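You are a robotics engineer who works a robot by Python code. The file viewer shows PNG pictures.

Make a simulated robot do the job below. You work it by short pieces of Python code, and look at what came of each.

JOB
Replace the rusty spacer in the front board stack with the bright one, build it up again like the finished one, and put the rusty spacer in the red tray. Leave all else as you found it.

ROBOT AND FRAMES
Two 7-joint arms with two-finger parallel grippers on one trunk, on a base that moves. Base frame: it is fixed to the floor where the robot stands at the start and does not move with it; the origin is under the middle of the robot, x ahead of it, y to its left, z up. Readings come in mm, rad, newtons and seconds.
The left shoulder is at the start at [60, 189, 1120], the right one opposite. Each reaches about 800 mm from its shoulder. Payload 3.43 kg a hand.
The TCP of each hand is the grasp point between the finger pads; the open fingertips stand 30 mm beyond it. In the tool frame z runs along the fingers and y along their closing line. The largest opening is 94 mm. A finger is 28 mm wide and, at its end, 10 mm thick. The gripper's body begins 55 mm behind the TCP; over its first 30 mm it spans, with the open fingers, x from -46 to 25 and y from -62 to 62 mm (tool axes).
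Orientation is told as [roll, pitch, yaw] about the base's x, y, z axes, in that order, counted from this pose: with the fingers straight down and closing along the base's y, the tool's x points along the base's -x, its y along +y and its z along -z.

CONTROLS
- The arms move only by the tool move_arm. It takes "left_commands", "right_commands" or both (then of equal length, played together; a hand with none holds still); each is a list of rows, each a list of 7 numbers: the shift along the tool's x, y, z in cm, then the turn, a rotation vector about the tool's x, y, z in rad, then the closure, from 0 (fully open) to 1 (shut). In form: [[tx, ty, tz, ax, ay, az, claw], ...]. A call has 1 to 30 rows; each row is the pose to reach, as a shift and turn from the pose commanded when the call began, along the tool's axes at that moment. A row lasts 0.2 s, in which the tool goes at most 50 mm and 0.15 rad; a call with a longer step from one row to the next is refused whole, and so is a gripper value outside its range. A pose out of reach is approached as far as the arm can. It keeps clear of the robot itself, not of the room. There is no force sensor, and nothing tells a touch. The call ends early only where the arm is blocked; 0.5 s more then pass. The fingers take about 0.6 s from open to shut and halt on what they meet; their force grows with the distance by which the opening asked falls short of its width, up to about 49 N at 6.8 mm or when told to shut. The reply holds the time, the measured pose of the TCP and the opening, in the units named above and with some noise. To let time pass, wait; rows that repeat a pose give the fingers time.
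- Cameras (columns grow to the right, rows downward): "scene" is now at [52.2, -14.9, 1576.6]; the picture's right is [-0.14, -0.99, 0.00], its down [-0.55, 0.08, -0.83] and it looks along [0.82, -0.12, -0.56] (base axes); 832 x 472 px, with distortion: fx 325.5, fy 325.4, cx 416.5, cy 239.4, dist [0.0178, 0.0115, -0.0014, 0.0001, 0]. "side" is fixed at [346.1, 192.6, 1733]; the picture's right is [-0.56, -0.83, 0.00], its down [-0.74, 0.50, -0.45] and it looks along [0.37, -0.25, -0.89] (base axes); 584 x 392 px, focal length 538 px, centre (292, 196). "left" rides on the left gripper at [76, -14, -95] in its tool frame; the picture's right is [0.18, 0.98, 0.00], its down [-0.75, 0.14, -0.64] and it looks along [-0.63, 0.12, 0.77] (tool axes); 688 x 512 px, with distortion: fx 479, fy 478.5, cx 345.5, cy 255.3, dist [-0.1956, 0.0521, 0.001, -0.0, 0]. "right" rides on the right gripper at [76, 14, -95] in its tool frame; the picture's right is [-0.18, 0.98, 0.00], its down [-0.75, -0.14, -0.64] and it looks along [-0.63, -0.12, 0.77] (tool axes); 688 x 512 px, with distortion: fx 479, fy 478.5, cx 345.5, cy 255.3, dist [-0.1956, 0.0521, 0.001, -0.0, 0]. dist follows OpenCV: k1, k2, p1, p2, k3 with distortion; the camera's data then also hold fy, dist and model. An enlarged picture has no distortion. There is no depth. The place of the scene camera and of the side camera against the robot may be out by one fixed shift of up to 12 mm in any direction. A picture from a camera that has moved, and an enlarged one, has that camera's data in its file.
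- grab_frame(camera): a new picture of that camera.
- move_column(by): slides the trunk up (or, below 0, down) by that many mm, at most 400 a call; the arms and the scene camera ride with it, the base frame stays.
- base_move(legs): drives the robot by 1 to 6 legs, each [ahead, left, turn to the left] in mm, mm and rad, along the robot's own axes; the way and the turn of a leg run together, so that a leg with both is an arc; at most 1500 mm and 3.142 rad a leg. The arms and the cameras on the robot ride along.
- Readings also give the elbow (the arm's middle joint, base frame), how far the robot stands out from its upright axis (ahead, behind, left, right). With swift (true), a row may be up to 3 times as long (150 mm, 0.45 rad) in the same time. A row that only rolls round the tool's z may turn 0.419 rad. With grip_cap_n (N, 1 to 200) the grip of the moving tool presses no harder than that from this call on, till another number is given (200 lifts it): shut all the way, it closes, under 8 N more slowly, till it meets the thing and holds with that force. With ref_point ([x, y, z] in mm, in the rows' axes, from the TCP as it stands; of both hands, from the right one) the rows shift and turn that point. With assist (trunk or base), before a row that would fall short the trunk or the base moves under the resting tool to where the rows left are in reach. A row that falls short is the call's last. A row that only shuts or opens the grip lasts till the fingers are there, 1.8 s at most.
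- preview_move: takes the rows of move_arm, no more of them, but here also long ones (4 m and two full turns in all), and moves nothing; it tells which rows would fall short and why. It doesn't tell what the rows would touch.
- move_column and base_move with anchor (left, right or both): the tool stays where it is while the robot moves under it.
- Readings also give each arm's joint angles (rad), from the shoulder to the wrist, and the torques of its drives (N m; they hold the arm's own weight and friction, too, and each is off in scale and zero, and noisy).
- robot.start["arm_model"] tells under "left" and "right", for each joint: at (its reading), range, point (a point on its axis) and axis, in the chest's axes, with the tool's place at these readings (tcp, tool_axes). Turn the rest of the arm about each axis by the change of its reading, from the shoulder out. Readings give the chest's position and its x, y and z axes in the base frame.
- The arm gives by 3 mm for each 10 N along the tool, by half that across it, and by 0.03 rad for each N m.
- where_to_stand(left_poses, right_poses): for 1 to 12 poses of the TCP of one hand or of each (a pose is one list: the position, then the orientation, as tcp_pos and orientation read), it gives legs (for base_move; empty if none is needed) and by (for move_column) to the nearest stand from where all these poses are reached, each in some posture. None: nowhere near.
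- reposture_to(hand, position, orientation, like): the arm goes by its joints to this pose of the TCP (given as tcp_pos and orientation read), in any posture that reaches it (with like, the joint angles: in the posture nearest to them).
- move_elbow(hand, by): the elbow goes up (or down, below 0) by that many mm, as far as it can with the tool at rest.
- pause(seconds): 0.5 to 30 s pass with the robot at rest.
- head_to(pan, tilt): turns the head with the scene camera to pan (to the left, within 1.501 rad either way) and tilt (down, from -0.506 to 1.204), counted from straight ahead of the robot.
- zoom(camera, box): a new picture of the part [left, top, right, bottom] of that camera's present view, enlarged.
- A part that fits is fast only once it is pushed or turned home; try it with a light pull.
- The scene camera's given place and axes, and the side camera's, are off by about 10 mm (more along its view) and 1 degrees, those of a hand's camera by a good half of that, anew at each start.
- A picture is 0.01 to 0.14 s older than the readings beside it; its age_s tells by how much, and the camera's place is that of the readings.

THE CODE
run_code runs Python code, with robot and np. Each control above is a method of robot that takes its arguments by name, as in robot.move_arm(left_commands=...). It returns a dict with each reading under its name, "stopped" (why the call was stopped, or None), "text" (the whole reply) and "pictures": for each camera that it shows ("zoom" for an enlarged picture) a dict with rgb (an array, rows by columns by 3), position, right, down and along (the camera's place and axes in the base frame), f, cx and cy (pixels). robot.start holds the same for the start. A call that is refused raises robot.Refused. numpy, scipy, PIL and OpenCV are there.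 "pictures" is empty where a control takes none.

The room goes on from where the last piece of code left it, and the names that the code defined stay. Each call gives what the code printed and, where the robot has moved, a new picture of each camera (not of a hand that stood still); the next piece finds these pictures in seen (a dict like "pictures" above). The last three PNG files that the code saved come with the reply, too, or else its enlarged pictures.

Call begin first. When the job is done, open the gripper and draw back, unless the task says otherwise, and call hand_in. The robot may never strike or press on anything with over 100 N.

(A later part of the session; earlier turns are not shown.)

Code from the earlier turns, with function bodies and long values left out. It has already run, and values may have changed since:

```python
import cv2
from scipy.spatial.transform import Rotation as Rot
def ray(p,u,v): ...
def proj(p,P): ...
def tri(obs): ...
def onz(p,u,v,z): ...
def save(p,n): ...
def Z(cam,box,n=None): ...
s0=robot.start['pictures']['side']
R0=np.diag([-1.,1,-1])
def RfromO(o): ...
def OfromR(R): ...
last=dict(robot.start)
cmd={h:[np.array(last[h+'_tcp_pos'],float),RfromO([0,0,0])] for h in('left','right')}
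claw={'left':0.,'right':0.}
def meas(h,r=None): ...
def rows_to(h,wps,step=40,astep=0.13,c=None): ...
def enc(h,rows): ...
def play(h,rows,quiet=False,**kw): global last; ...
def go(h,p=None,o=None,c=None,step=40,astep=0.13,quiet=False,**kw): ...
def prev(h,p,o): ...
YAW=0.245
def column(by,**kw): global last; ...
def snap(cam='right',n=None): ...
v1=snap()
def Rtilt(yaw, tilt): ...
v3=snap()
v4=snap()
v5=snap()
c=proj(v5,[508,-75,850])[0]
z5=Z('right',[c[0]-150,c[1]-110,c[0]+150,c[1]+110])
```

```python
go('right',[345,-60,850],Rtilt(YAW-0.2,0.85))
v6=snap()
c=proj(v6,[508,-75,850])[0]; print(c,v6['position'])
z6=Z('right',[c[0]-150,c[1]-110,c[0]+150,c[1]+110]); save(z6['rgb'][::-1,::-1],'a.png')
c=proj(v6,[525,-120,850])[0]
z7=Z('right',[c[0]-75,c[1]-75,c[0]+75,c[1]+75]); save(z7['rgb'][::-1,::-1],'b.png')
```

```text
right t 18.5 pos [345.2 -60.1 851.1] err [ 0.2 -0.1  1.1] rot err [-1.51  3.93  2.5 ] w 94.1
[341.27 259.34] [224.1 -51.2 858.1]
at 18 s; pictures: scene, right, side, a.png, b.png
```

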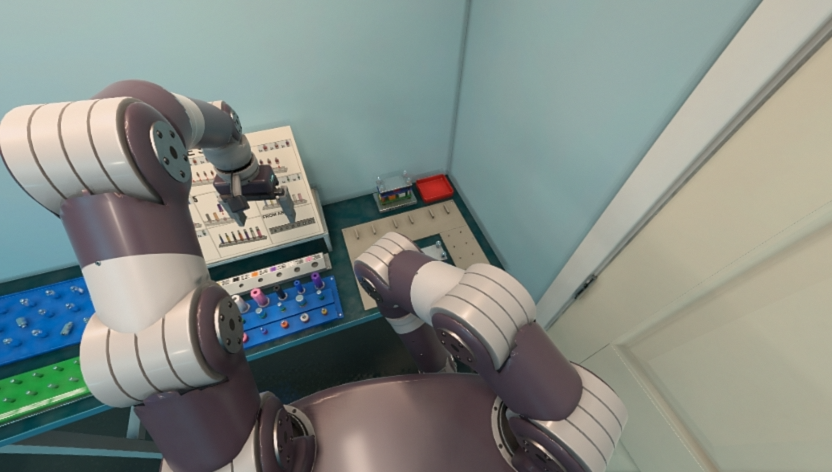

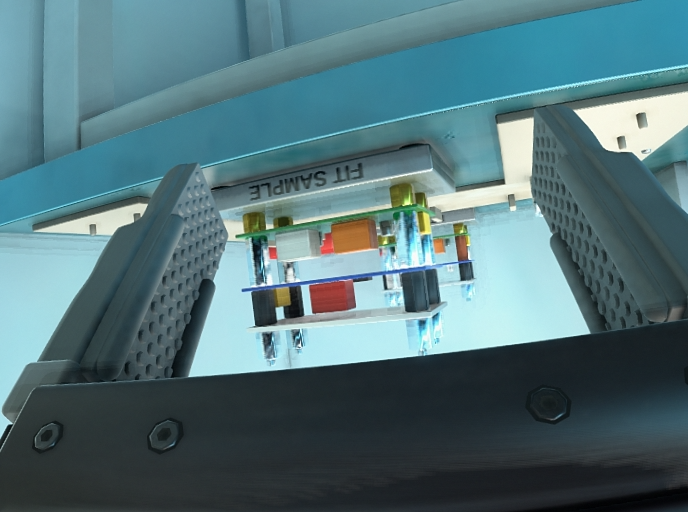

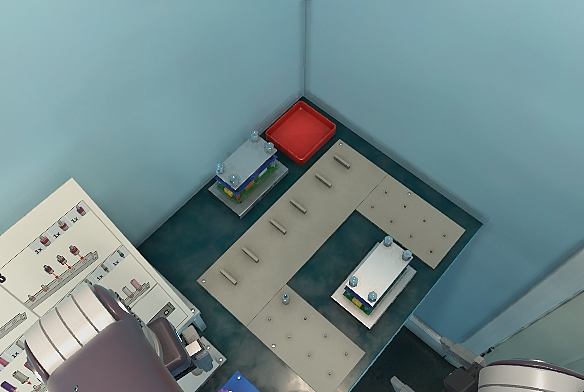

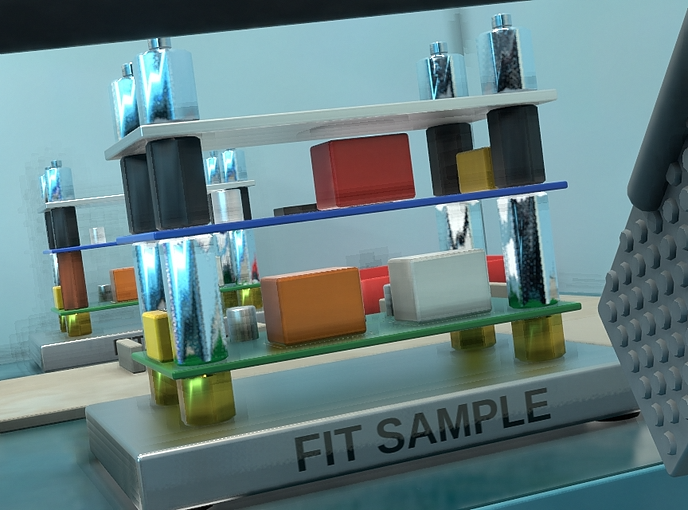

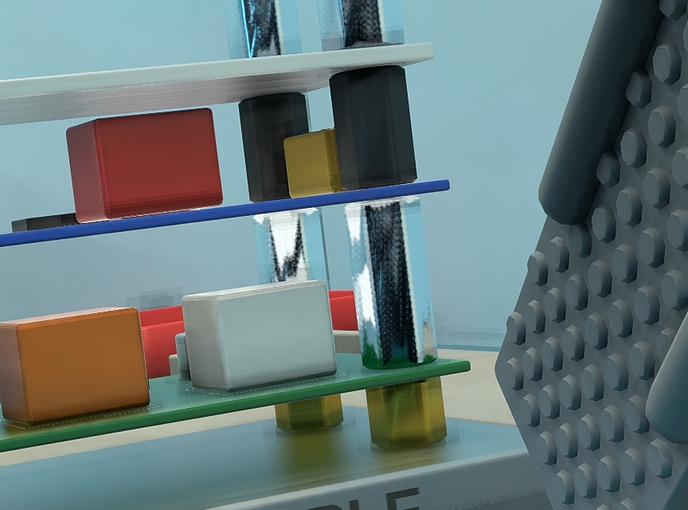

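```python
go('right',[350,-80,1000],Rtilt(YAW,0.7))
prev('right',[690,-40,1000],Rtilt(YAW,0.6))
prev('right',[700,-40,910],Rtilt(YAW,0.45))
go('right',[600,-60,1020],Rtilt(YAW,0.5))
v7=snap()
```

```text
right t 19.7 pos [ 349.3  -79.8 1001.8] err [-0.7  0.2  1.8] rot err [3.71 0.92 0.22] w 94.1
every row is in reach
every row is in reach
right t 21.6 pos [ 599.8  -59.8 1022.7] err [-0.2  0.2  2.7] rot err [-1.7   6.79  1.  ] w 94.1
at 22 s; pictures: scene, right, side
```

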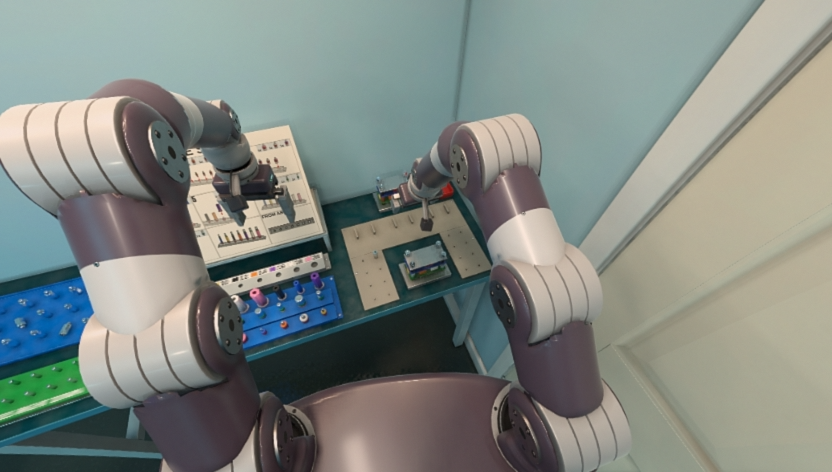

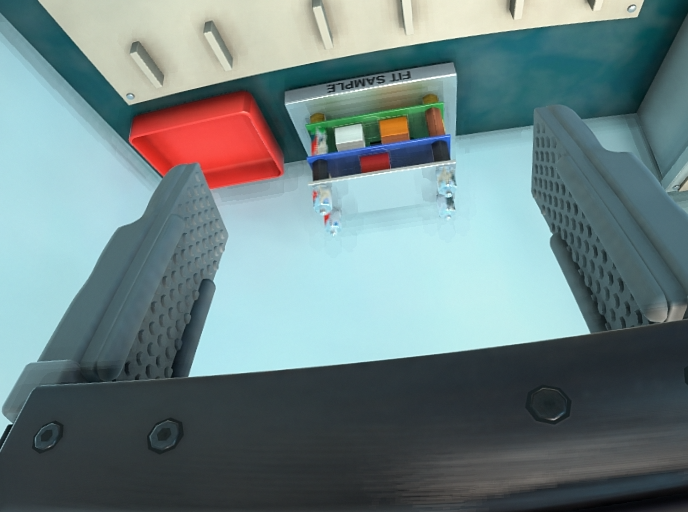

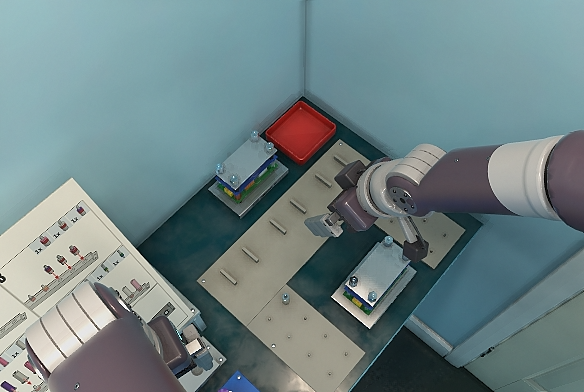

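```python
go('right',[720,-25,980],Rtilt(YAW,0.5))
go('right',[725,-25,905],Rtilt(YAW,0.5))
v8=snap()
c=proj(v8,[826,-8,855])[0]; print(c)
z8=Z('right',[c[0]-170,c[1]-130,c[0]+170,c[1]+130]); save(z8['rgb'][::-1,::-1],'a.png')
c=proj(v8,[795,32,845])[0]; print(c)
z9=Z('right',[c[0]-70,c[1]-70,c[0]+70,c[1]+70]); save(z9['rgb'][::-1,::-1],'b.png')
```

```text
right t 22.9 pos [720.5 -25.  981.9] err [0.5 0.  1.9] rot err [-2.92  4.42  0.05] w 94.1
right t 23.9 pos [722.2 -24.5 920.4] err [-2.8  0.5 15.4] rot err [-2.92  4.42  0.05] w 94.1
[352.74 209.09]
[440.73 157.2 ]
at 24 s; pictures: scene, right, side, a.png, b.png
```

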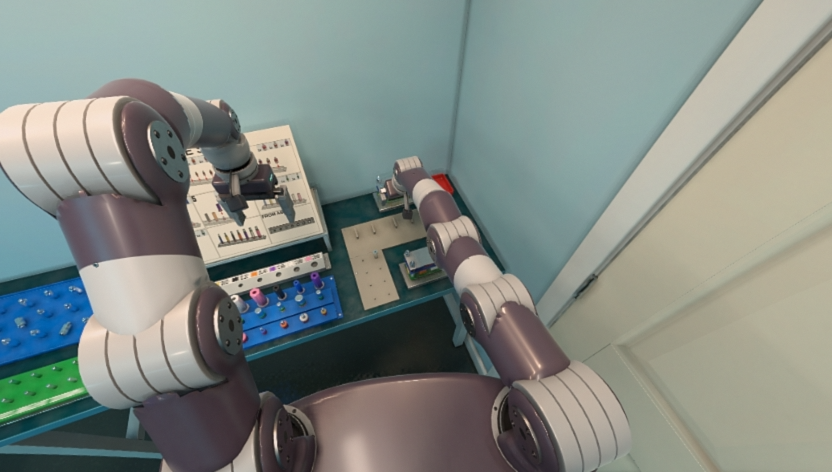

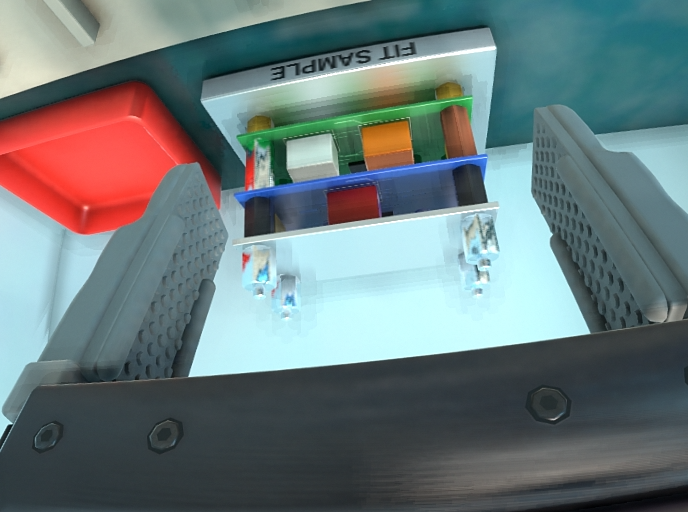

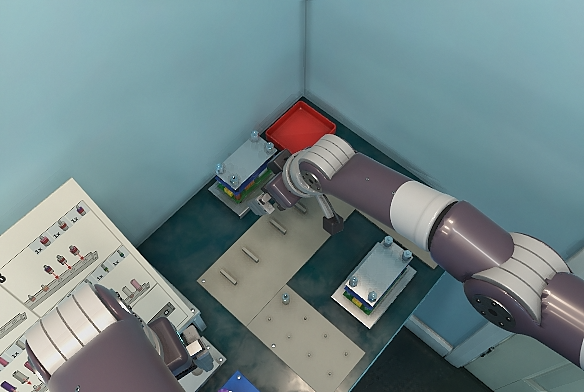

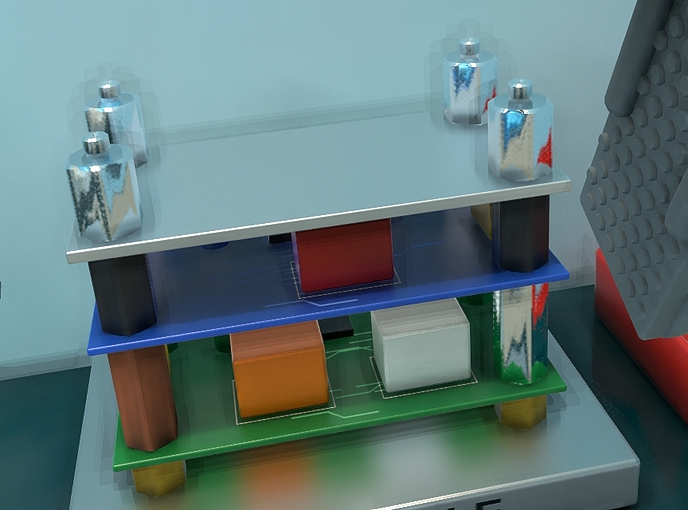

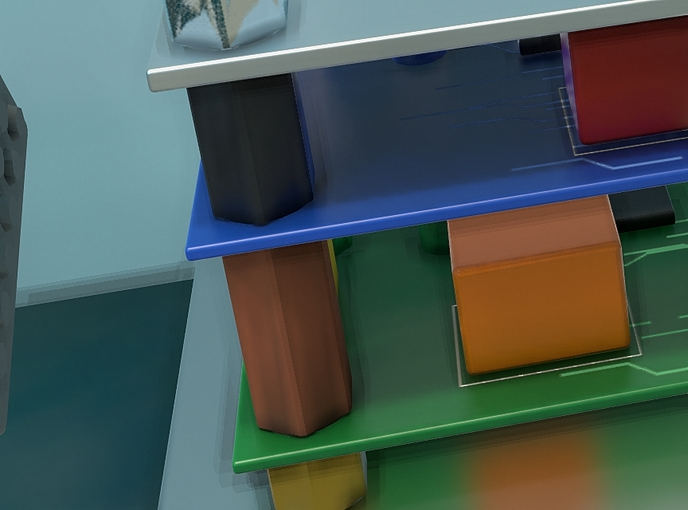

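```python
print(last['text'])
cmd['right']=list(meas('right'))
go('right',[680,-40,1010],Rtilt(YAW,0.5))
go('right',[400,-150,1080],Rtilt(YAW,0.1))
r=robot.head_to(pan=0.9,tilt=0.7); p=snap('scene','a.png')
r=robot.head_to(pan=1.5,tilt=0.5); p=snap('scene','b.png')
r=robot.head_to(pan=-1.3,tilt=0.5); p=snap('scene','c.png')
r=robot.head_to(pan=0.1,tilt=0.8)
```

```text
t: 23.9
left_tcp_pos: [498.0, 267.5, 1133.3]
left_orientation: [-0.003, 0.003, -0.001]
left_gripper_width: 93.8
left_joint angles: [0.176, 0.553, 0.03, 1.592, 0.0, 0.965, -0.176]
left_joint torques: [0.27, -13.73, -13.11, -4.6, 0.07, 0.12, -0.03]
left_elbow: [255.5, 223.3, 1469.4]
right_tcp_pos: [722.2, -24.5, 920.4]
right_orientation: [-0.002, -0.495, 0.246]
right_gripper_width: 94.1
right_joint angles: [-0.241, 1.765, -0.192, 0.314, 0.002, 0.759, -0.007]
right_joint torques: [-0.6, -18.83, -11.92, -6.8, 0.13, -0.63, 0.07]
right_elbow: [364.7, -113.0, 1152.3]
right hand out of reach, approached as far as the arm can: row 2 (row 2: the arm is stretched; short by 13.0 mm and 0.0 rad)
right joints allow a turn about the tool's z of: [2.967, -2.967]
trunk travel left (down, up): [-792.0, 198.0]
robot x, y, heading: [0.5, 0.2, 0.002]
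stands out: [762.0, 256.0, 329.0, 267.0]
chest position: [3.3, 0.5, 1217.4]
chest axes: [[1.0, 0.0, -0.0023], [0.0, 1.0, -0.0007], [0.0023, 0.0007, 1.0]]
head pan, tilt: [-0.101, 0.948]
right t 25.9 pos [ 679.7  -40.2 1010.4] err [-0.3 -0.2  0.4] rot err [-0.48 -5.28  1.04] w 94.1
right t 28.0 pos [ 400.  -151.9 1078.1] err [ 0.  -1.9 -1.9] rot err [ 1.46 -5.82  3.  ] w 94.1
at 36 s; pictures: scene, right, side, a.png, b.png, c.png
```

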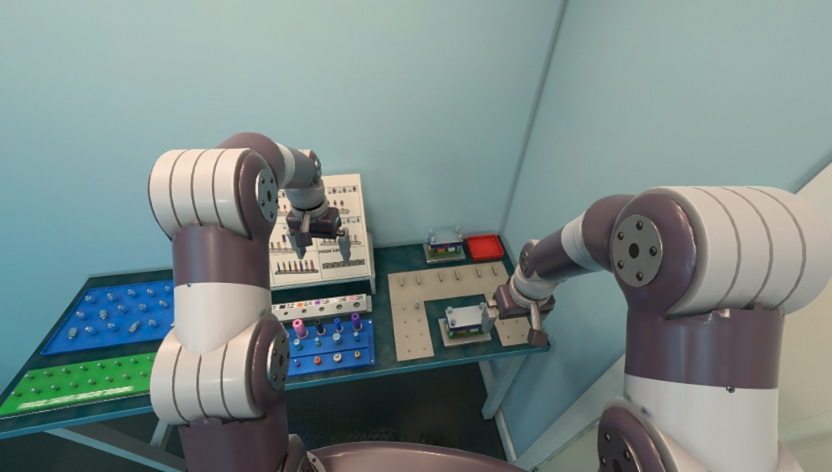

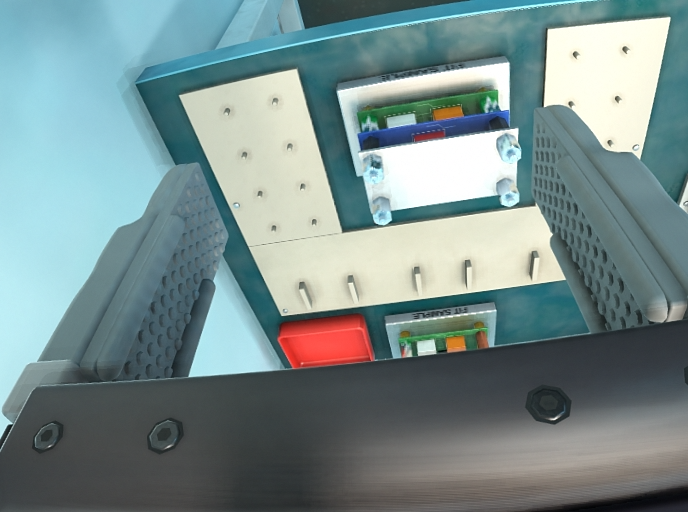

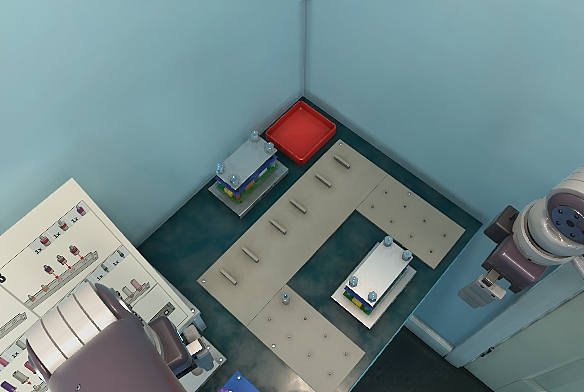

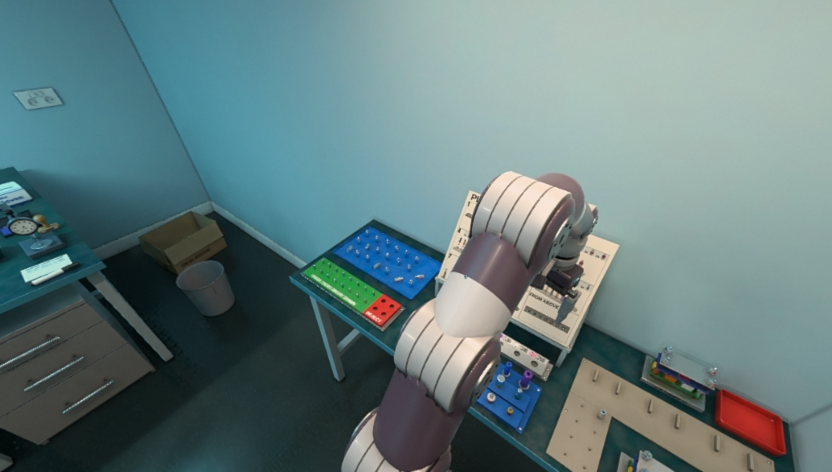

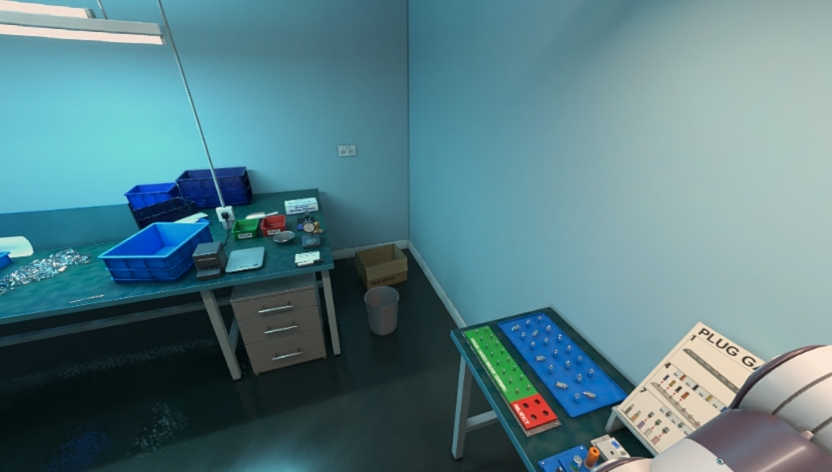

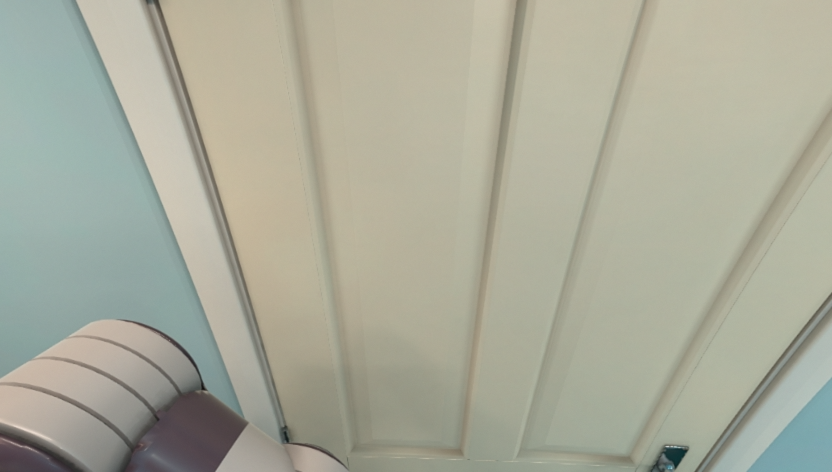

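```python
def play(h,rows,quiet=False,**kw):
    global last
    for i in range(0,len(rows),30):
        ch=rows[i:i+30]
        r=robot.move_arm(**{h+'_commands':enc(h,ch)},**kw); last=r
        cmd[h]=[ch[-1][0].copy(),ch[-1][1].copy()]; claw[h]=ch[-1][2]
        p,R=meas(h)
        if r['stopped'] or 'out of reach' in r['text'] or 'short by' in r['text']:
            print('STOPPED',r['stopped']); print(r['text']); cmd[h]=[p,R]; raise RuntimeError('stopped')
    if not quiet: print(h,'t',r['t'],'pos',p,'err',p-cmd[h][0],'rot err',Rot.from_matrix(R@cmd[h][1].T).as_rotvec()*1000,'w',r[h+'_gripper_width'])
    return r
go('right',[420,-110,1050],[0,0,YAW+1.4])
go('right',[420,-110,1050],[0,0,3.05])
v9=snap(n='a.png')
prev('right',[575,-70,960],[0,0,3.05])
```

```text
right t 38.4 pos [ 418.9 -111.7 1049.2] err [-1.1 -1.7 -0.8] rot err [-0.68 -4.07  8.  ] w 94.1
right t 41.4 pos [ 419.4 -111.7 1048.9] err [-0.6 -1.7 -1.1] rot err [-0.45 -4.98  1.  ] w 94.1
every row is in reach
at 41 s; pictures: scene, right, side, a.png
```

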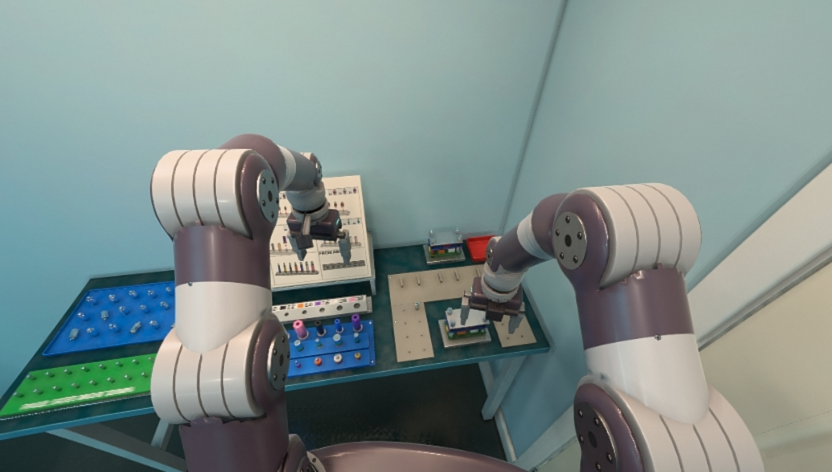

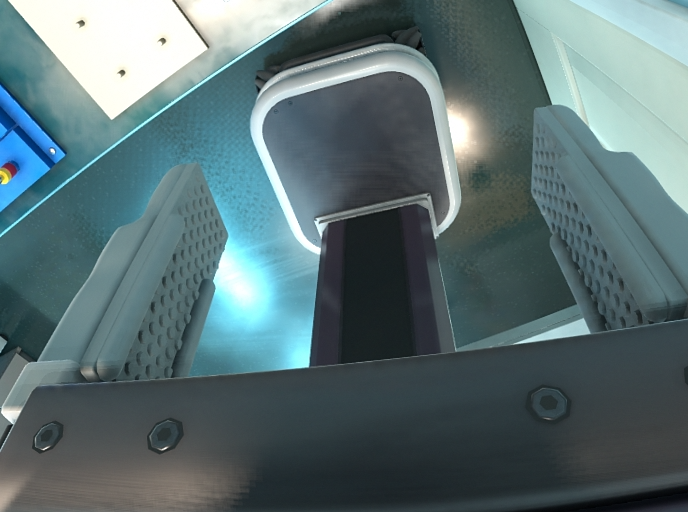

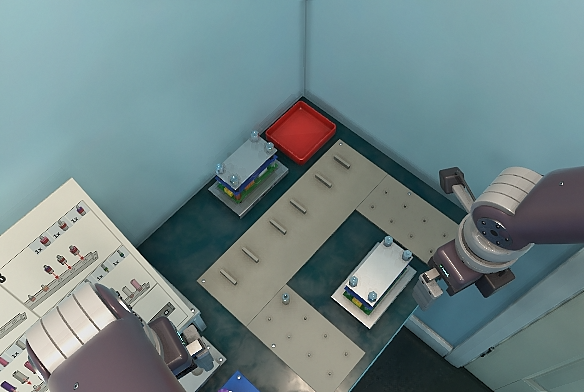

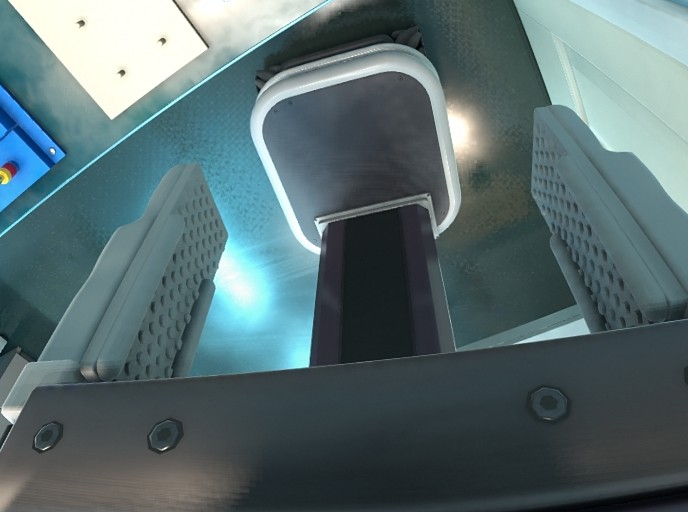

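```python
go('right',[520,-85,1010],[0,0,3.05])
go('right',[580,-70,965],[0,0,3.05])
v10=snap()
c=proj(v10,[525,-72,850])[0]; print(c)
z10=Z('right',[c[0]-150,c[1]-110,c[0]+150,c[1]+110]); save(z10['rgb'][::-1,::-1],'a.png')
for z in (250,300,350): print(z,onz(v9,345,222,z),onz(v9,400,207,z),onz(v9,335,52,z))
```

```text
right t 42.5 pos [ 520.9  -86.9 1009.6] err [ 0.9 -1.9 -0.4] rot err [-1.9   1.18 -1.  ] w 94.1
right t 43.4 pos [579.3 -72.4 964. ] err [-0.7 -2.4 -1. ] rot err [-3.89  1.36  0.  ] w 94.1
[372.4  189.66]
250 [-124.58   42.07  250.  ] [-118.06  -88.25  250.  ] [253.96 -46.23 250.  ]
300 [-89.99  32.22 300.  ] [-83.83 -90.8  300.  ] [267.37 -51.13 300.  ]
350 [-55.4   22.38 350.  ] [-49.6  -93.35 350.  ] [280.78 -56.03 350.  ]
at 43 s; pictures: scene, right, side, a.png
```

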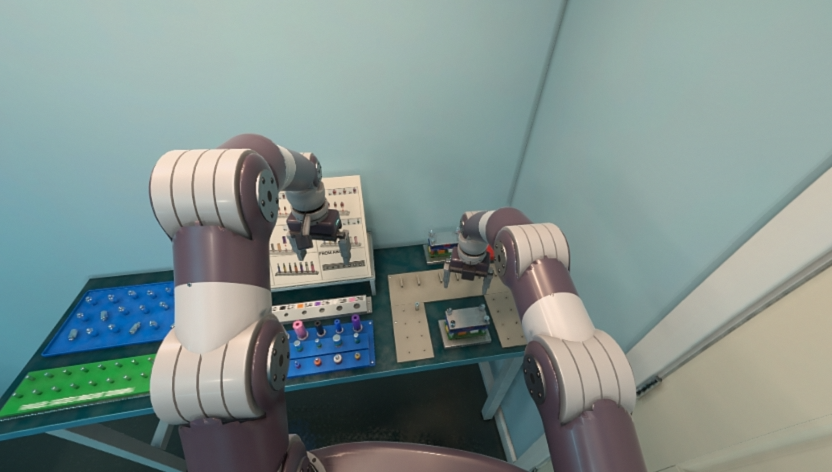

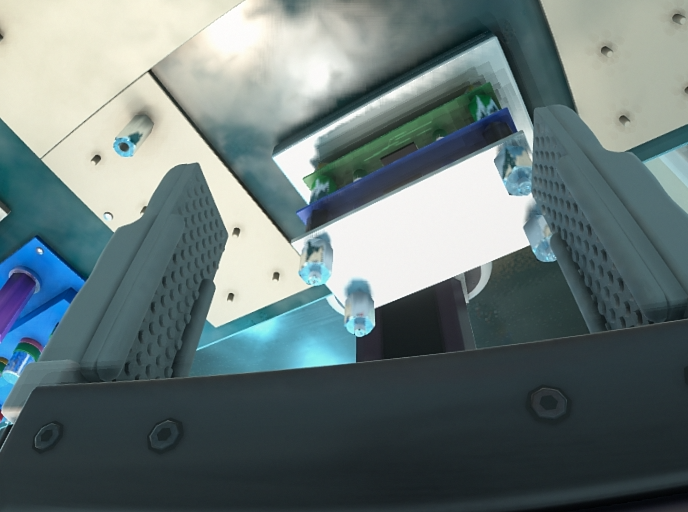

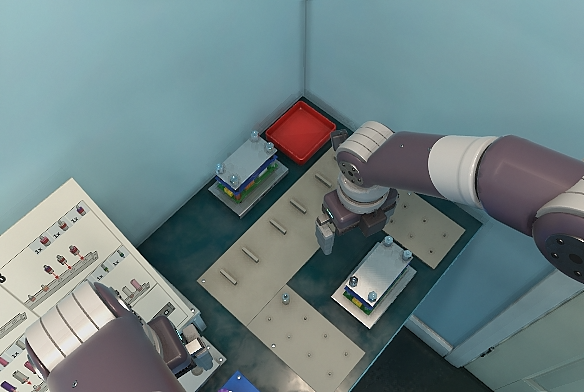

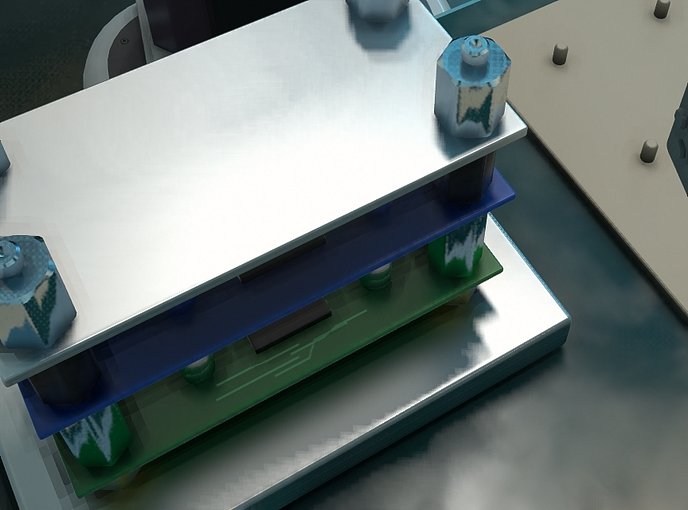

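```python
go('right',[520,-85,1020],[0,0,3.05])
go('right',[440,-130,1050],[0,0,1.5])
go('right',[400,-150,1060],[0,0,YAW])
TH=0.252
U=np.array([np.cos(TH),np.sin(TH),0]);V=np.array([-np.sin(TH),np.cos(TH),0]);W=np.array([0,0,1.])
def uv(P): P=np.array(P,float); return np.stack([P@U,P@V,P@W],-1)
def xy(u,v,z): return u*U+v*V+z*W
for n,a in [('FR',(260,295)),('FL',(484,266)),('BR',(286,317)),('BL',(478,293))]:
    print(n,uv(onz(v8,*a,906)))
for a in [(500,146),(660,127),(235,188)]: print('wall',uv(onz(v8,*a,797)))
for a in [(460,134),(630,114),(295,162)]: print('wall',uv(onz(v7,*a,797)))
for n,a,b in [('FR',(260,295),(324,212)),('FL',(484,266),(448,194)),('BR',(286,317),(333,233)),('BL',(478,293),(449,216))]:
    X,e=tri([(v8,*a),(v7,*b)]);print(n,uv(X),e)
print(uv([[501,-125,905],[478,-35.4,905],[539.5,-115.3,905],[515.7,-26,905]]))
```

```text
right t 44.4 pos [ 518.6  -86.5 1018.4] err [-1.4 -1.5 -1.6] rot err [ 1.26 -8.15  1.01] w 94.1
right t 47.1 pos [ 438.5 -131.8 1049.2] err [-1.5 -1.8 -0.8] rot err [ 4.39 -8.35 -7.02] w 94.1
right t 49.5 pos [ 399.6 -151.3 1059.1] err [-0.4 -1.3 -0.9] rot err [-1.22 -7.52 -2.01] w 94.1
FR [ 762.86 -252.08  906.  ]
FL [ 765.16 -160.16  906.  ]
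BR [ 801.21 -252.06  906.  ]
BL [ 803.76 -159.05  906.  ]
wall [ 851.52 -118.73  797.  ]
wall [853.16  -5.41 797.  ]
wall [ 850.67 -298.59  797.  ]
wall [ 851.85 -121.39  797.  ]
wall [855.74  56.46 797.  ]
wall [ 853.87 -288.77  797.  ]
FR [ 751.52 -246.39  911.48] [2.21 2.21]
FL [ 777.48 -155.94  901.17] [2.21 2.21]
BR [ 793.67 -248.05  909.4 ] [2.14 2.14]
BL [ 811.89 -155.15  903.17] [2.75 2.75]
[[ 454.01 -245.97  905.  ]
 [ 454.08 -153.47  905.  ]
 [ 493.71 -246.18  905.  ]
 [ 492.93 -153.76  905.  ]]
at 50 s; pictures: scene, right, side
```

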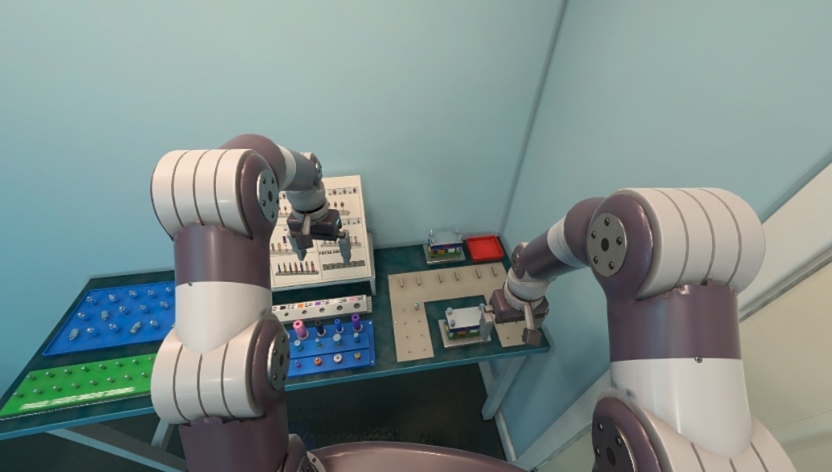

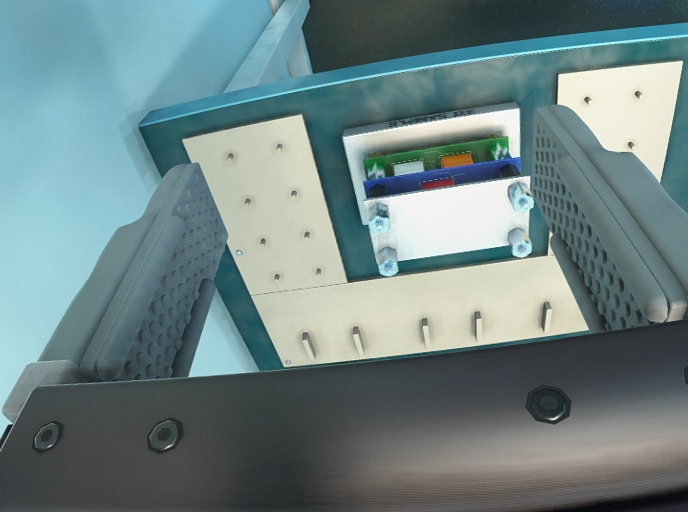

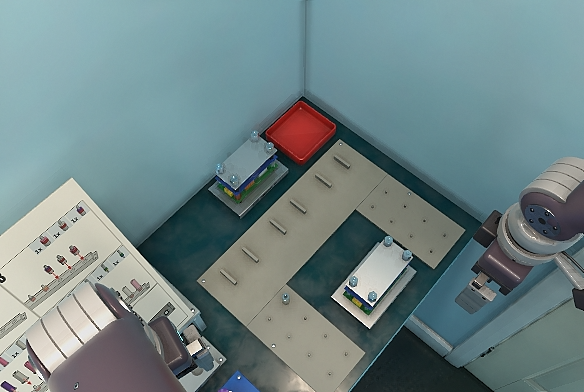

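```python
sc0=robot.start['pictures']['scene']
print('board top R',uv(tri([(s0,72,178),(sc0,273,230)])[0]),'bottom R',uv(tri([(s0,200,313),(sc0,299,345)])[0]))
print('leg foot',uv(onz(seen['scene'],487,417,0)),'rear leg',uv(onz(robot.start['pictures']['right'],385,175,0)),'front leg',uv(onz(robot.start['pictures']['right'],323,52,0)))
AM=robot.start['arm_model']
def fk(h,q):
    m=AM[h]; T=np.eye(4)
    pts=[]
    for a,p,ax,qq in zip(m['at'],m['point'],m['axis'],q):
        ax=np.array(ax)/np.linalg.norm(ax); p=np.array(p); pts.append(T[:3,:3]@p+T[:3,3])
        R=Rot.from_rotvec(ax*(qq-a)).as_matrix(); S=np.eye(4); S[:3,:3]=R; S[:3,3]=p-R@p; T=T@S
    return T[:3,:3]@np.array(m['tcp'])+T[:3,3],T[:3,:3]@np.array(m['tool_axes']).T,pts
from scipy.optimize import least_squares
def ik(h,p,R,q0=None):
    m=AM[h]; lo,hi=np.array(m['range']).T; q0=np.clip(np.array(m['at'] if q0 is None else q0),lo+1e-3,hi-1e-3)
    def f(q):
        a,B,_=fk(h,q); return np.r_[a-p,300*Rot.from_matrix(B@R.T).as_rotvec(),0.01*(q-q0)]
    s=least_squares(f,q0,bounds=(lo+1e-4,hi-1e-4)); return s.x,np.linalg.norm(s.fun[:6])
print(fk('right',last['right_joint angles'])[0]+last['chest position'],last['right_tcp_pos'])
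for dz in (-160,-220,-280,-340,-400,-440):
    print(dz,[ (r,int(ik('right',np.array([58+r,-189,dz]),R0)[1])) for r in (120,160,200,250,300,400,450,500,530)])
```

```text
board top R [ 794.34   41.11 1152.66] bottom R [622.56  39.14 928.31]
leg foot [ 451.71 -392.95    0.  ] rear leg [ 811.6 -371.2    0. ] front leg [ 455.98 -373.59    0.  ]
[ 397.64 -151.44 1060.21] [399.6, -151.3, 1059.1]
-160 [(120, 14), (160, 0), (200, 0), (250, 0), (300, 0), (400, 0), (450, 0), (500, 0), (530, 8)]
-220 [(120, 0), (160, 0), (200, 0), (250, 0), (300, 0), (400, 0), (450, 0), (500, 0), (530, 0)]
-280 [(120, 0), (160, 0), (200, 0), (250, 0), (300, 0), (400, 0), (450, 0), (500, 0), (530, 0)]
-340 [(120, 0), (160, 0), (200, 0), (250, 0), (300, 0), (400, 0), (450, 0), (500, 0), (530, 0)]
-400 [(120, 0), (160, 0), (200, 0), (250, 0), (300, 0), (400, 0), (450, 0), (500, 0), (530, 0)]
-440 [(120, 0), (160, 0), (200, 0), (250, 0), (300, 0), (400, 0), (450, 0), (500, 0), (530, 0)]
at 50 s; pictures: none, as the robot has not moved
```

```python
cmd['left']=[meas('left')[0],RfromO([0,0,0])]
go('left',[290,240,1120],[0,0,0])
go('right',[320,-180,1060],[0,0,0])
r=robot.base_move(legs=[[0,0,TH]]); last=r; print(r['stopped'],r['robot x, y, heading'])
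r=robot.base_move(legs=[[150,0,0]]); last=r; print(r['stopped'],r['robot x, y, heading'])
print(r['text'])
```

```text
left t 51.2 pos [ 288.8  236.9 1119.2] err [-1.2 -3.1 -0.8] rot err [0. 0. 0.] w 93.8
right t 52.4 pos [ 318.7 -182.2 1058. ] err [-1.3 -2.2 -2. ] rot err [ 2. -3. -1.] w 94.1
None [1.2, -4.0, 0.255]
None [150.1, 39.1, 0.256]
t: 55.7
left_tcp_pos: [368.8, 341.8, 1117.7]
left_orientation: [0.001, 0.003, 0.256]
left_gripper_width: 93.8
left_joint angles: [0.208, -0.04, 0.241, 2.37, 0.0, 0.572, -0.208]
left_joint torques: [0.23, -6.74, -8.63, -2.76, -0.02, 0.1, -0.01]
left_elbow: [210.8, 263.9, 1531.5]
right_tcp_pos: [501.1, -57.2, 1057.4]
right_orientation: [0.001, 0.001, 0.257]
right_gripper_width: 94.1
right_joint angles: [-0.026, 0.087, 0.452, 2.224, 0.002, 0.379, 0.024]
right_joint torques: [-0.77, -8.14, -7.19, -3.74, 0.08, 0.05, 0.08]
right_elbow: [370.0, -94.1, 1502.1]
trunk travel left (down, up): [-797.0, 193.0]
robot x, y, heading: [150.1, 39.1, 0.256]
stands out: [366.0, 255.0, 299.0, 261.0]
chest position: [148.5, 40.4, 1224.9]
chest axes: [[0.9672, 0.2539, -0.0022], [-0.2539, 0.9672, -0.0001], [0.0021, 0.0007, 1.0]]
head pan, tilt: [0.099, 0.799]
at 56 s; pictures: scene, right, left, side
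```

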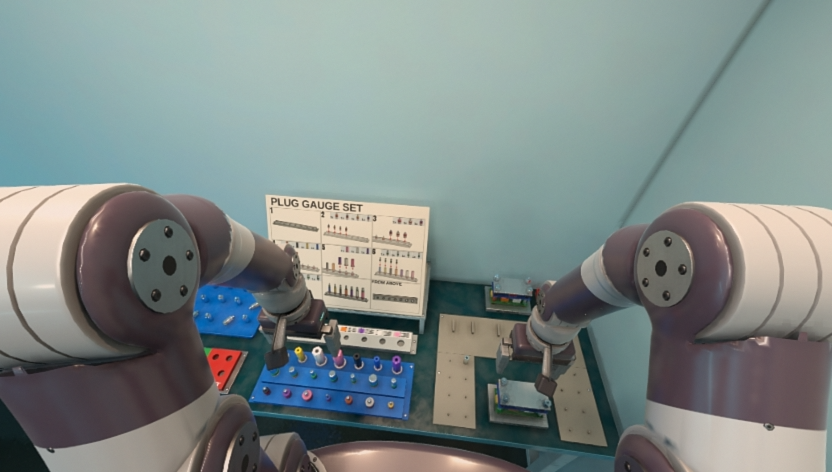

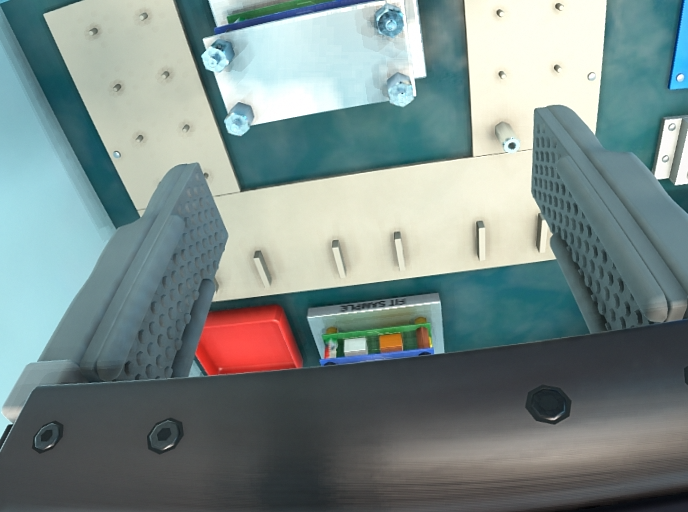

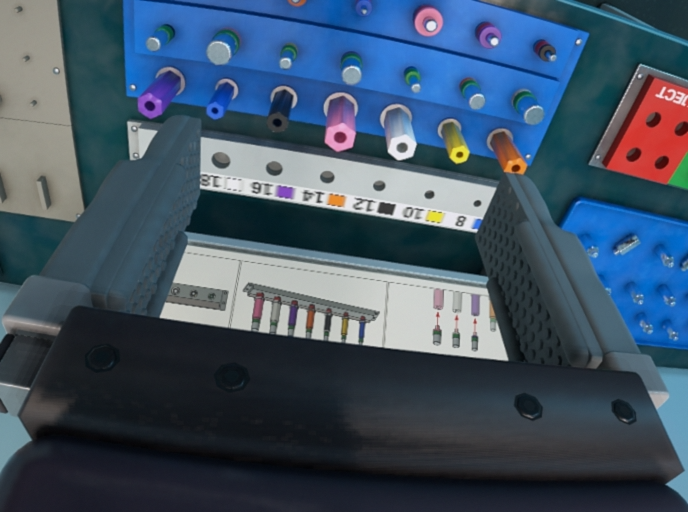

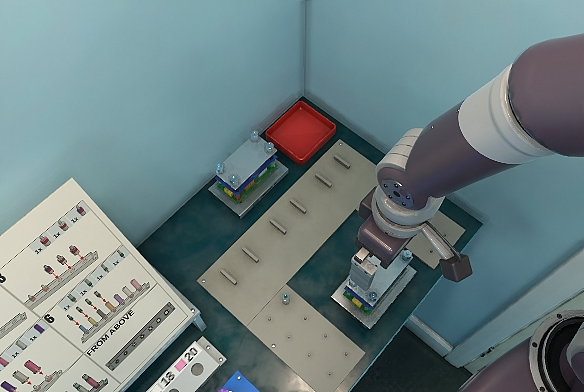

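```python
r=robot.base_move(legs=[[140,0,0]]); last=r; print(r['stopped'],r['robot x, y, heading'],r['chest position'])
r=robot.head_to(pan=-0.35,tilt=1.0); last=r
for i in range(3):
    r=robot.pause(seconds=0.5); last=r; print(r['right_tcp_pos'],r['right_orientation'],r['chest position'],r['robot x, y, heading'])
for h in cmd: cmd[h]=list(meas(h))
print(uv(cmd['right'][0]),uv(cmd['left'][0]))
```

```text
None [278.2, 72.1, 0.259] [282.1, 73.0, 1224.6]
[633.4, -20.7, 1058.2] [0.0, -0.002, 0.259] [280.2, 73.4, 1225.8] [278.0, 72.1, 0.259]
[633.4, -20.7, 1058.2] [0.0, -0.002, 0.259] [280.2, 73.4, 1225.8] [278.0, 72.1, 0.259]
[633.4, -20.7, 1058.2] [0.0, -0.002, 0.259] [280.2, 73.4, 1225.8] [278.0, 72.1, 0.259]
[ 608.23 -177.98 1058.2 ] [ 577.72  240.13 1118.3 ]
at 60 s; pictures: scene, right, left, side
```

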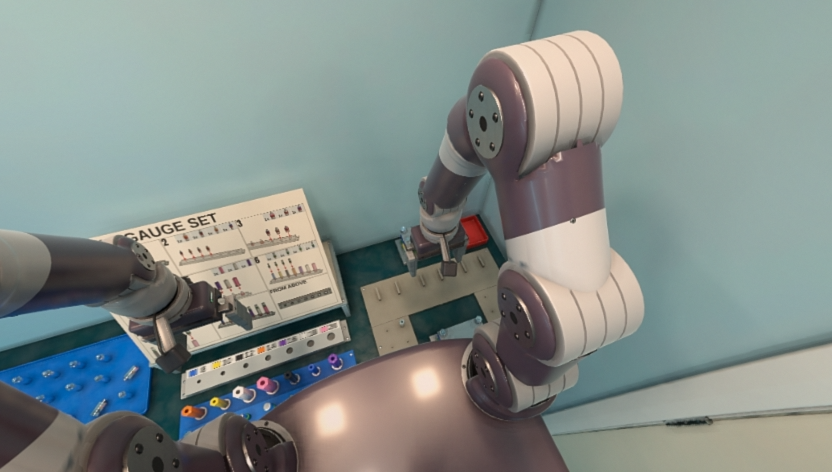

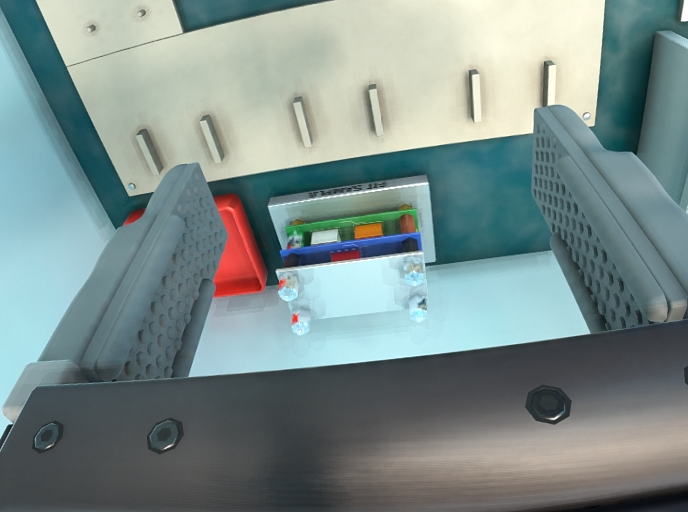

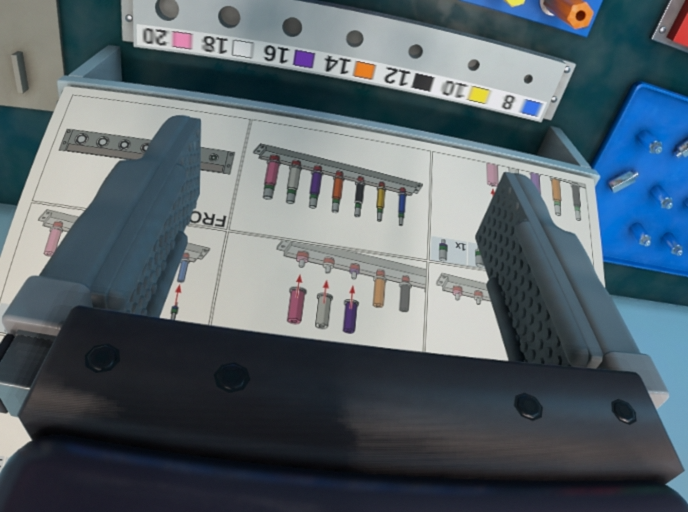

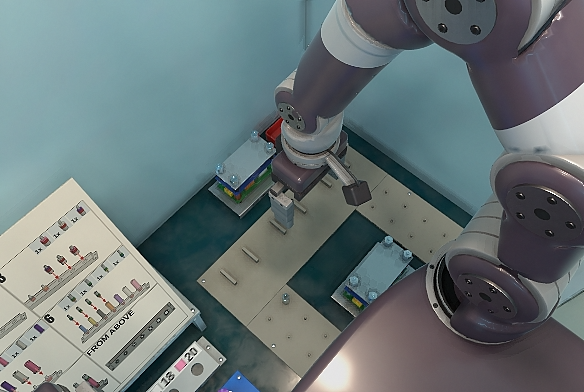

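```python
def Ry(yaw=0,tilt=0,roll=0):
    return Rot.from_euler('z',TH+yaw).as_matrix()@Rot.from_euler('y',-tilt).as_matrix()@Rot.from_euler('x',roll).as_matrix()@R0
def snap(cam='right',n=None):
    r=robot.grab_frame(camera=cam); p=r['pictures'][cam]
    if cam in('left','right'): p['tcp']=meas(cam)
    if n: save(p,n)
    return p
def settle(t=0.5):
    global last
    last=robot.pause(seconds=t)
CAL=[]
def calview(u,v,z,yaw=0,tilt=0,roll=0):
    go('right',xy(u,v,z),Ry(yaw,tilt,roll)); settle(); CAL.append(snap())
calview(600,-130,980,0,0)
calview(620,-110,960,0,-0.25)
calview(560,-110,965,0,0.3)
calview(600,-190,975,0.8,0)
calview(590,-200,970,1.57,0)
calview(600,-200,975,1.57,0.2)
calview(640,-170,970,2.3,0)
calview(660,-110,965,2.9,0)
calview(620,-170,980,1.5,-0.15)
calview(600,-110,980,0,0,0.25)
calview(570,-60,975,-0.8,0)
calview(600,-40,975,-1.4,0)
im=np.vstack([np.hstack([cv2.resize(p['rgb'],(458,341)) for p in CAL[i:i+4]]) for i in (0,4,8)]); save(im,'a.png')
```

```text
right t 61.3 pos [614.   22.9 980.5] err [ 0.54 -0.81  0.5 ] rot err [ 1.69  1.46 -4.  ] w 94.1
right t 62.6 pos [627.5  48.5 959.1] err [-0.35  0.43 -0.9 ] rot err [-1.51  5.81  5.  ] w 94.1
STOPPED None
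t: 64.5
left_tcp_pos: [498.1, 376.6, 1117.8]
left_orientation: [0.0, 0.002, 0.258]
left_gripper_width: 93.8
left_joint angles: [0.209, -0.063, 0.284, 2.347, 0.0, 0.572, -0.209]
left_joint torques: [0.3, -5.28, -8.39, -3.37, 0.02, -0.05, 0.01]
left_elbow: [339.6, 297.4, 1532.8]
right_tcp_pos: [583.8, 36.2, 964.4]
right_orientation: [0.001, -0.177, 0.253]
right_gripper_width: 94.1
right_joint angles: [-0.379, 0.379, 0.567, 2.344, 0.204, -0.319, 0.185]
right_joint torques: [-0.38, -8.35, -5.73, -1.55, 0.03, -0.09, 0.1]
right_elbow: [552.9, 29.5, 1440.5]
right hand out of reach, approached as far as the arm can: row 5 (row 5: the arm would meet the robot's body; short by 14.0 mm and 0.122 rad)
right joints allow a turn about the tool's z of: [5.061, -3.142]
trunk travel left (down, up): [-797.0, 193.0]
robot x, y, heading: [278.0, 72.1, 0.259]
stands out: [339.0, 238.0, 300.0, 274.0]
chest position: [278.9, 73.2, 1227.2]
chest axes: [[0.9668, 0.2556, -0.001], [-0.2556, 0.9668, -0.0003], [0.0009, 0.0006, 1.0]]
head pan, tilt: [-0.353, 1.002]
Traceback (most recent call last):
  File "code22", line 17, in <module>
    calview(560,-110,965,0,0.3)
    ~~~~~~~^^^^^^^^^^^^^^^^^^^^
  File "code22", line 14, in calview
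    go('right',xy(u,v,z),Ry(yaw,tilt,roll)); settle(); CAL.append(snap())
    ~~^^^^^^^^^^^^^^^^^^^^^^^^^^^^^^^^^^^^^
  File "code4", line 40, in go
    return play(h,rows_to(h,[(p,R)],step,astep,c),quiet,**kw)
  File "code16", line 10, in play
    print('STOPPED',r['stopped']); print(r['text']); cmd[h]=[p,R]; raise RuntimeError('stopped')
                                                                   ^^^^^^^^^^^^^^^^^^^^^^^^^^^^^
RuntimeError: stopped
at 64 s; pictures: scene, right, side
```

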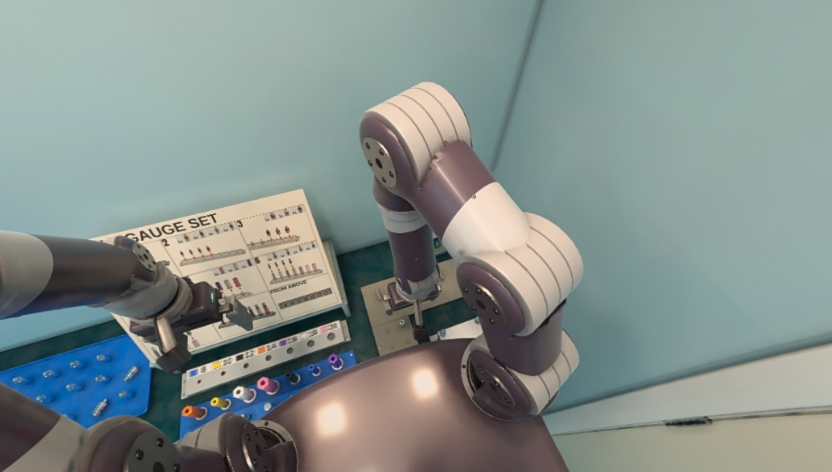

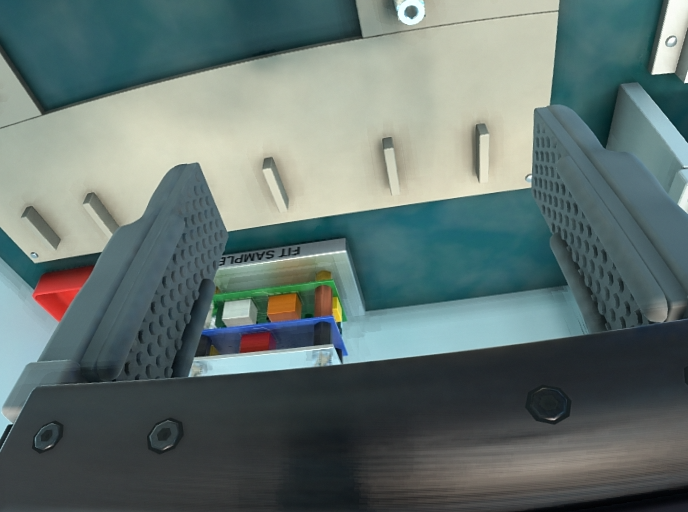

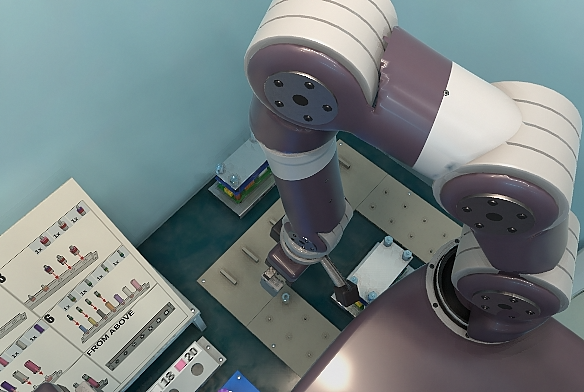

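```python
settle(); CAL.append(snap())
def ok(h,p,R):
    r=robot.preview_move(**{h+'_commands':enc(h,[(np.array(p,float),R,claw[h])])})
    if 'every row is in reach' not in r['text']: print('NO',uv(p),r['text']); return False
    return True
def calview(u,v,z,yaw=0,tilt=0,roll=0):
    if ok('right',xy(u,v,z),Ry(yaw,tilt,roll)):
        go('right',xy(u,v,z),Ry(yaw,tilt,roll),quiet=True); settle(); CAL.append(snap())
calview(620,-150,975,0,0)
calview(610,-210,975,0.8,0)
calview(630,-200,970,1.57,0)
calview(630,-200,975,1.57,0.25)
calview(660,-170,970,2.3,0)
calview(690,-130,965,2.9,0)
calview(640,-150,980,1.5,-0.2)
calview(630,-130,980,0,0,0.25)
calview(610,-80,975,-0.8,0)
calview(640,-70,975,-1.4,0)
print(len(CAL))
def mosaic(ims,nc=4,w=458,h=341):
    ims=[cv2.resize(i['rgb'] if isinstance(i,dict) else i,(w,h),interpolation=cv2.INTER_AREA) for i in ims]
    while len(ims)%nc: ims.append(np.zeros((h,w,3),np.uint8))
    return np.vstack([np.hstack(ims[i:i+nc]) for i in range(0,len(ims),nc)])
save(mosaic(CAL),'a.png')
```

```text
NO [ 660. -170.  970.] right hand would fall short: row 1 (row 1: joint 5 at its end (1 is at the shoulder); short by 7.0 mm and 0.14 rad; another posture of the arm reaches the last pose; with assist the robot looks for a place from which the rows are in reach)
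NO [ 690. -130.  965.] right hand would fall short: row 1 (row 1: joint 5 at its end (1 is at the shoulder); short by 22.0 mm and 0.314 rad; another posture of the arm reaches the last pose; with assist the robot looks for a place from which the rows are in reach)
NO [ 640. -150.  980.] right hand would fall short: row 1 (row 1: joint 5 at its end (1 is at the shoulder); short by 27.0 mm and 0.244 rad; another posture of the arm reaches the last pose; with assist the robot looks for a place from which the rows are in reach)
NO [610. -80. 975.] right hand would fall short: row 1 (row 1: joint 7 at its end (1 is at the shoulder); short by 9.0 mm and 0.14 rad; another posture of the arm reaches the last pose; with assist the robot looks for a place from which the rows are in reach)
NO [640. -70. 975.] right hand would fall short: row 1 (row 1: joint 7 at its end (1 is at the shoulder); short by 22.0 mm and 0.489 rad; another posture of the arm reaches the last pose; with assist the robot looks for a place from which the rows are in reach)
8
at 78 s; pictures: scene, right, side, a.png
```

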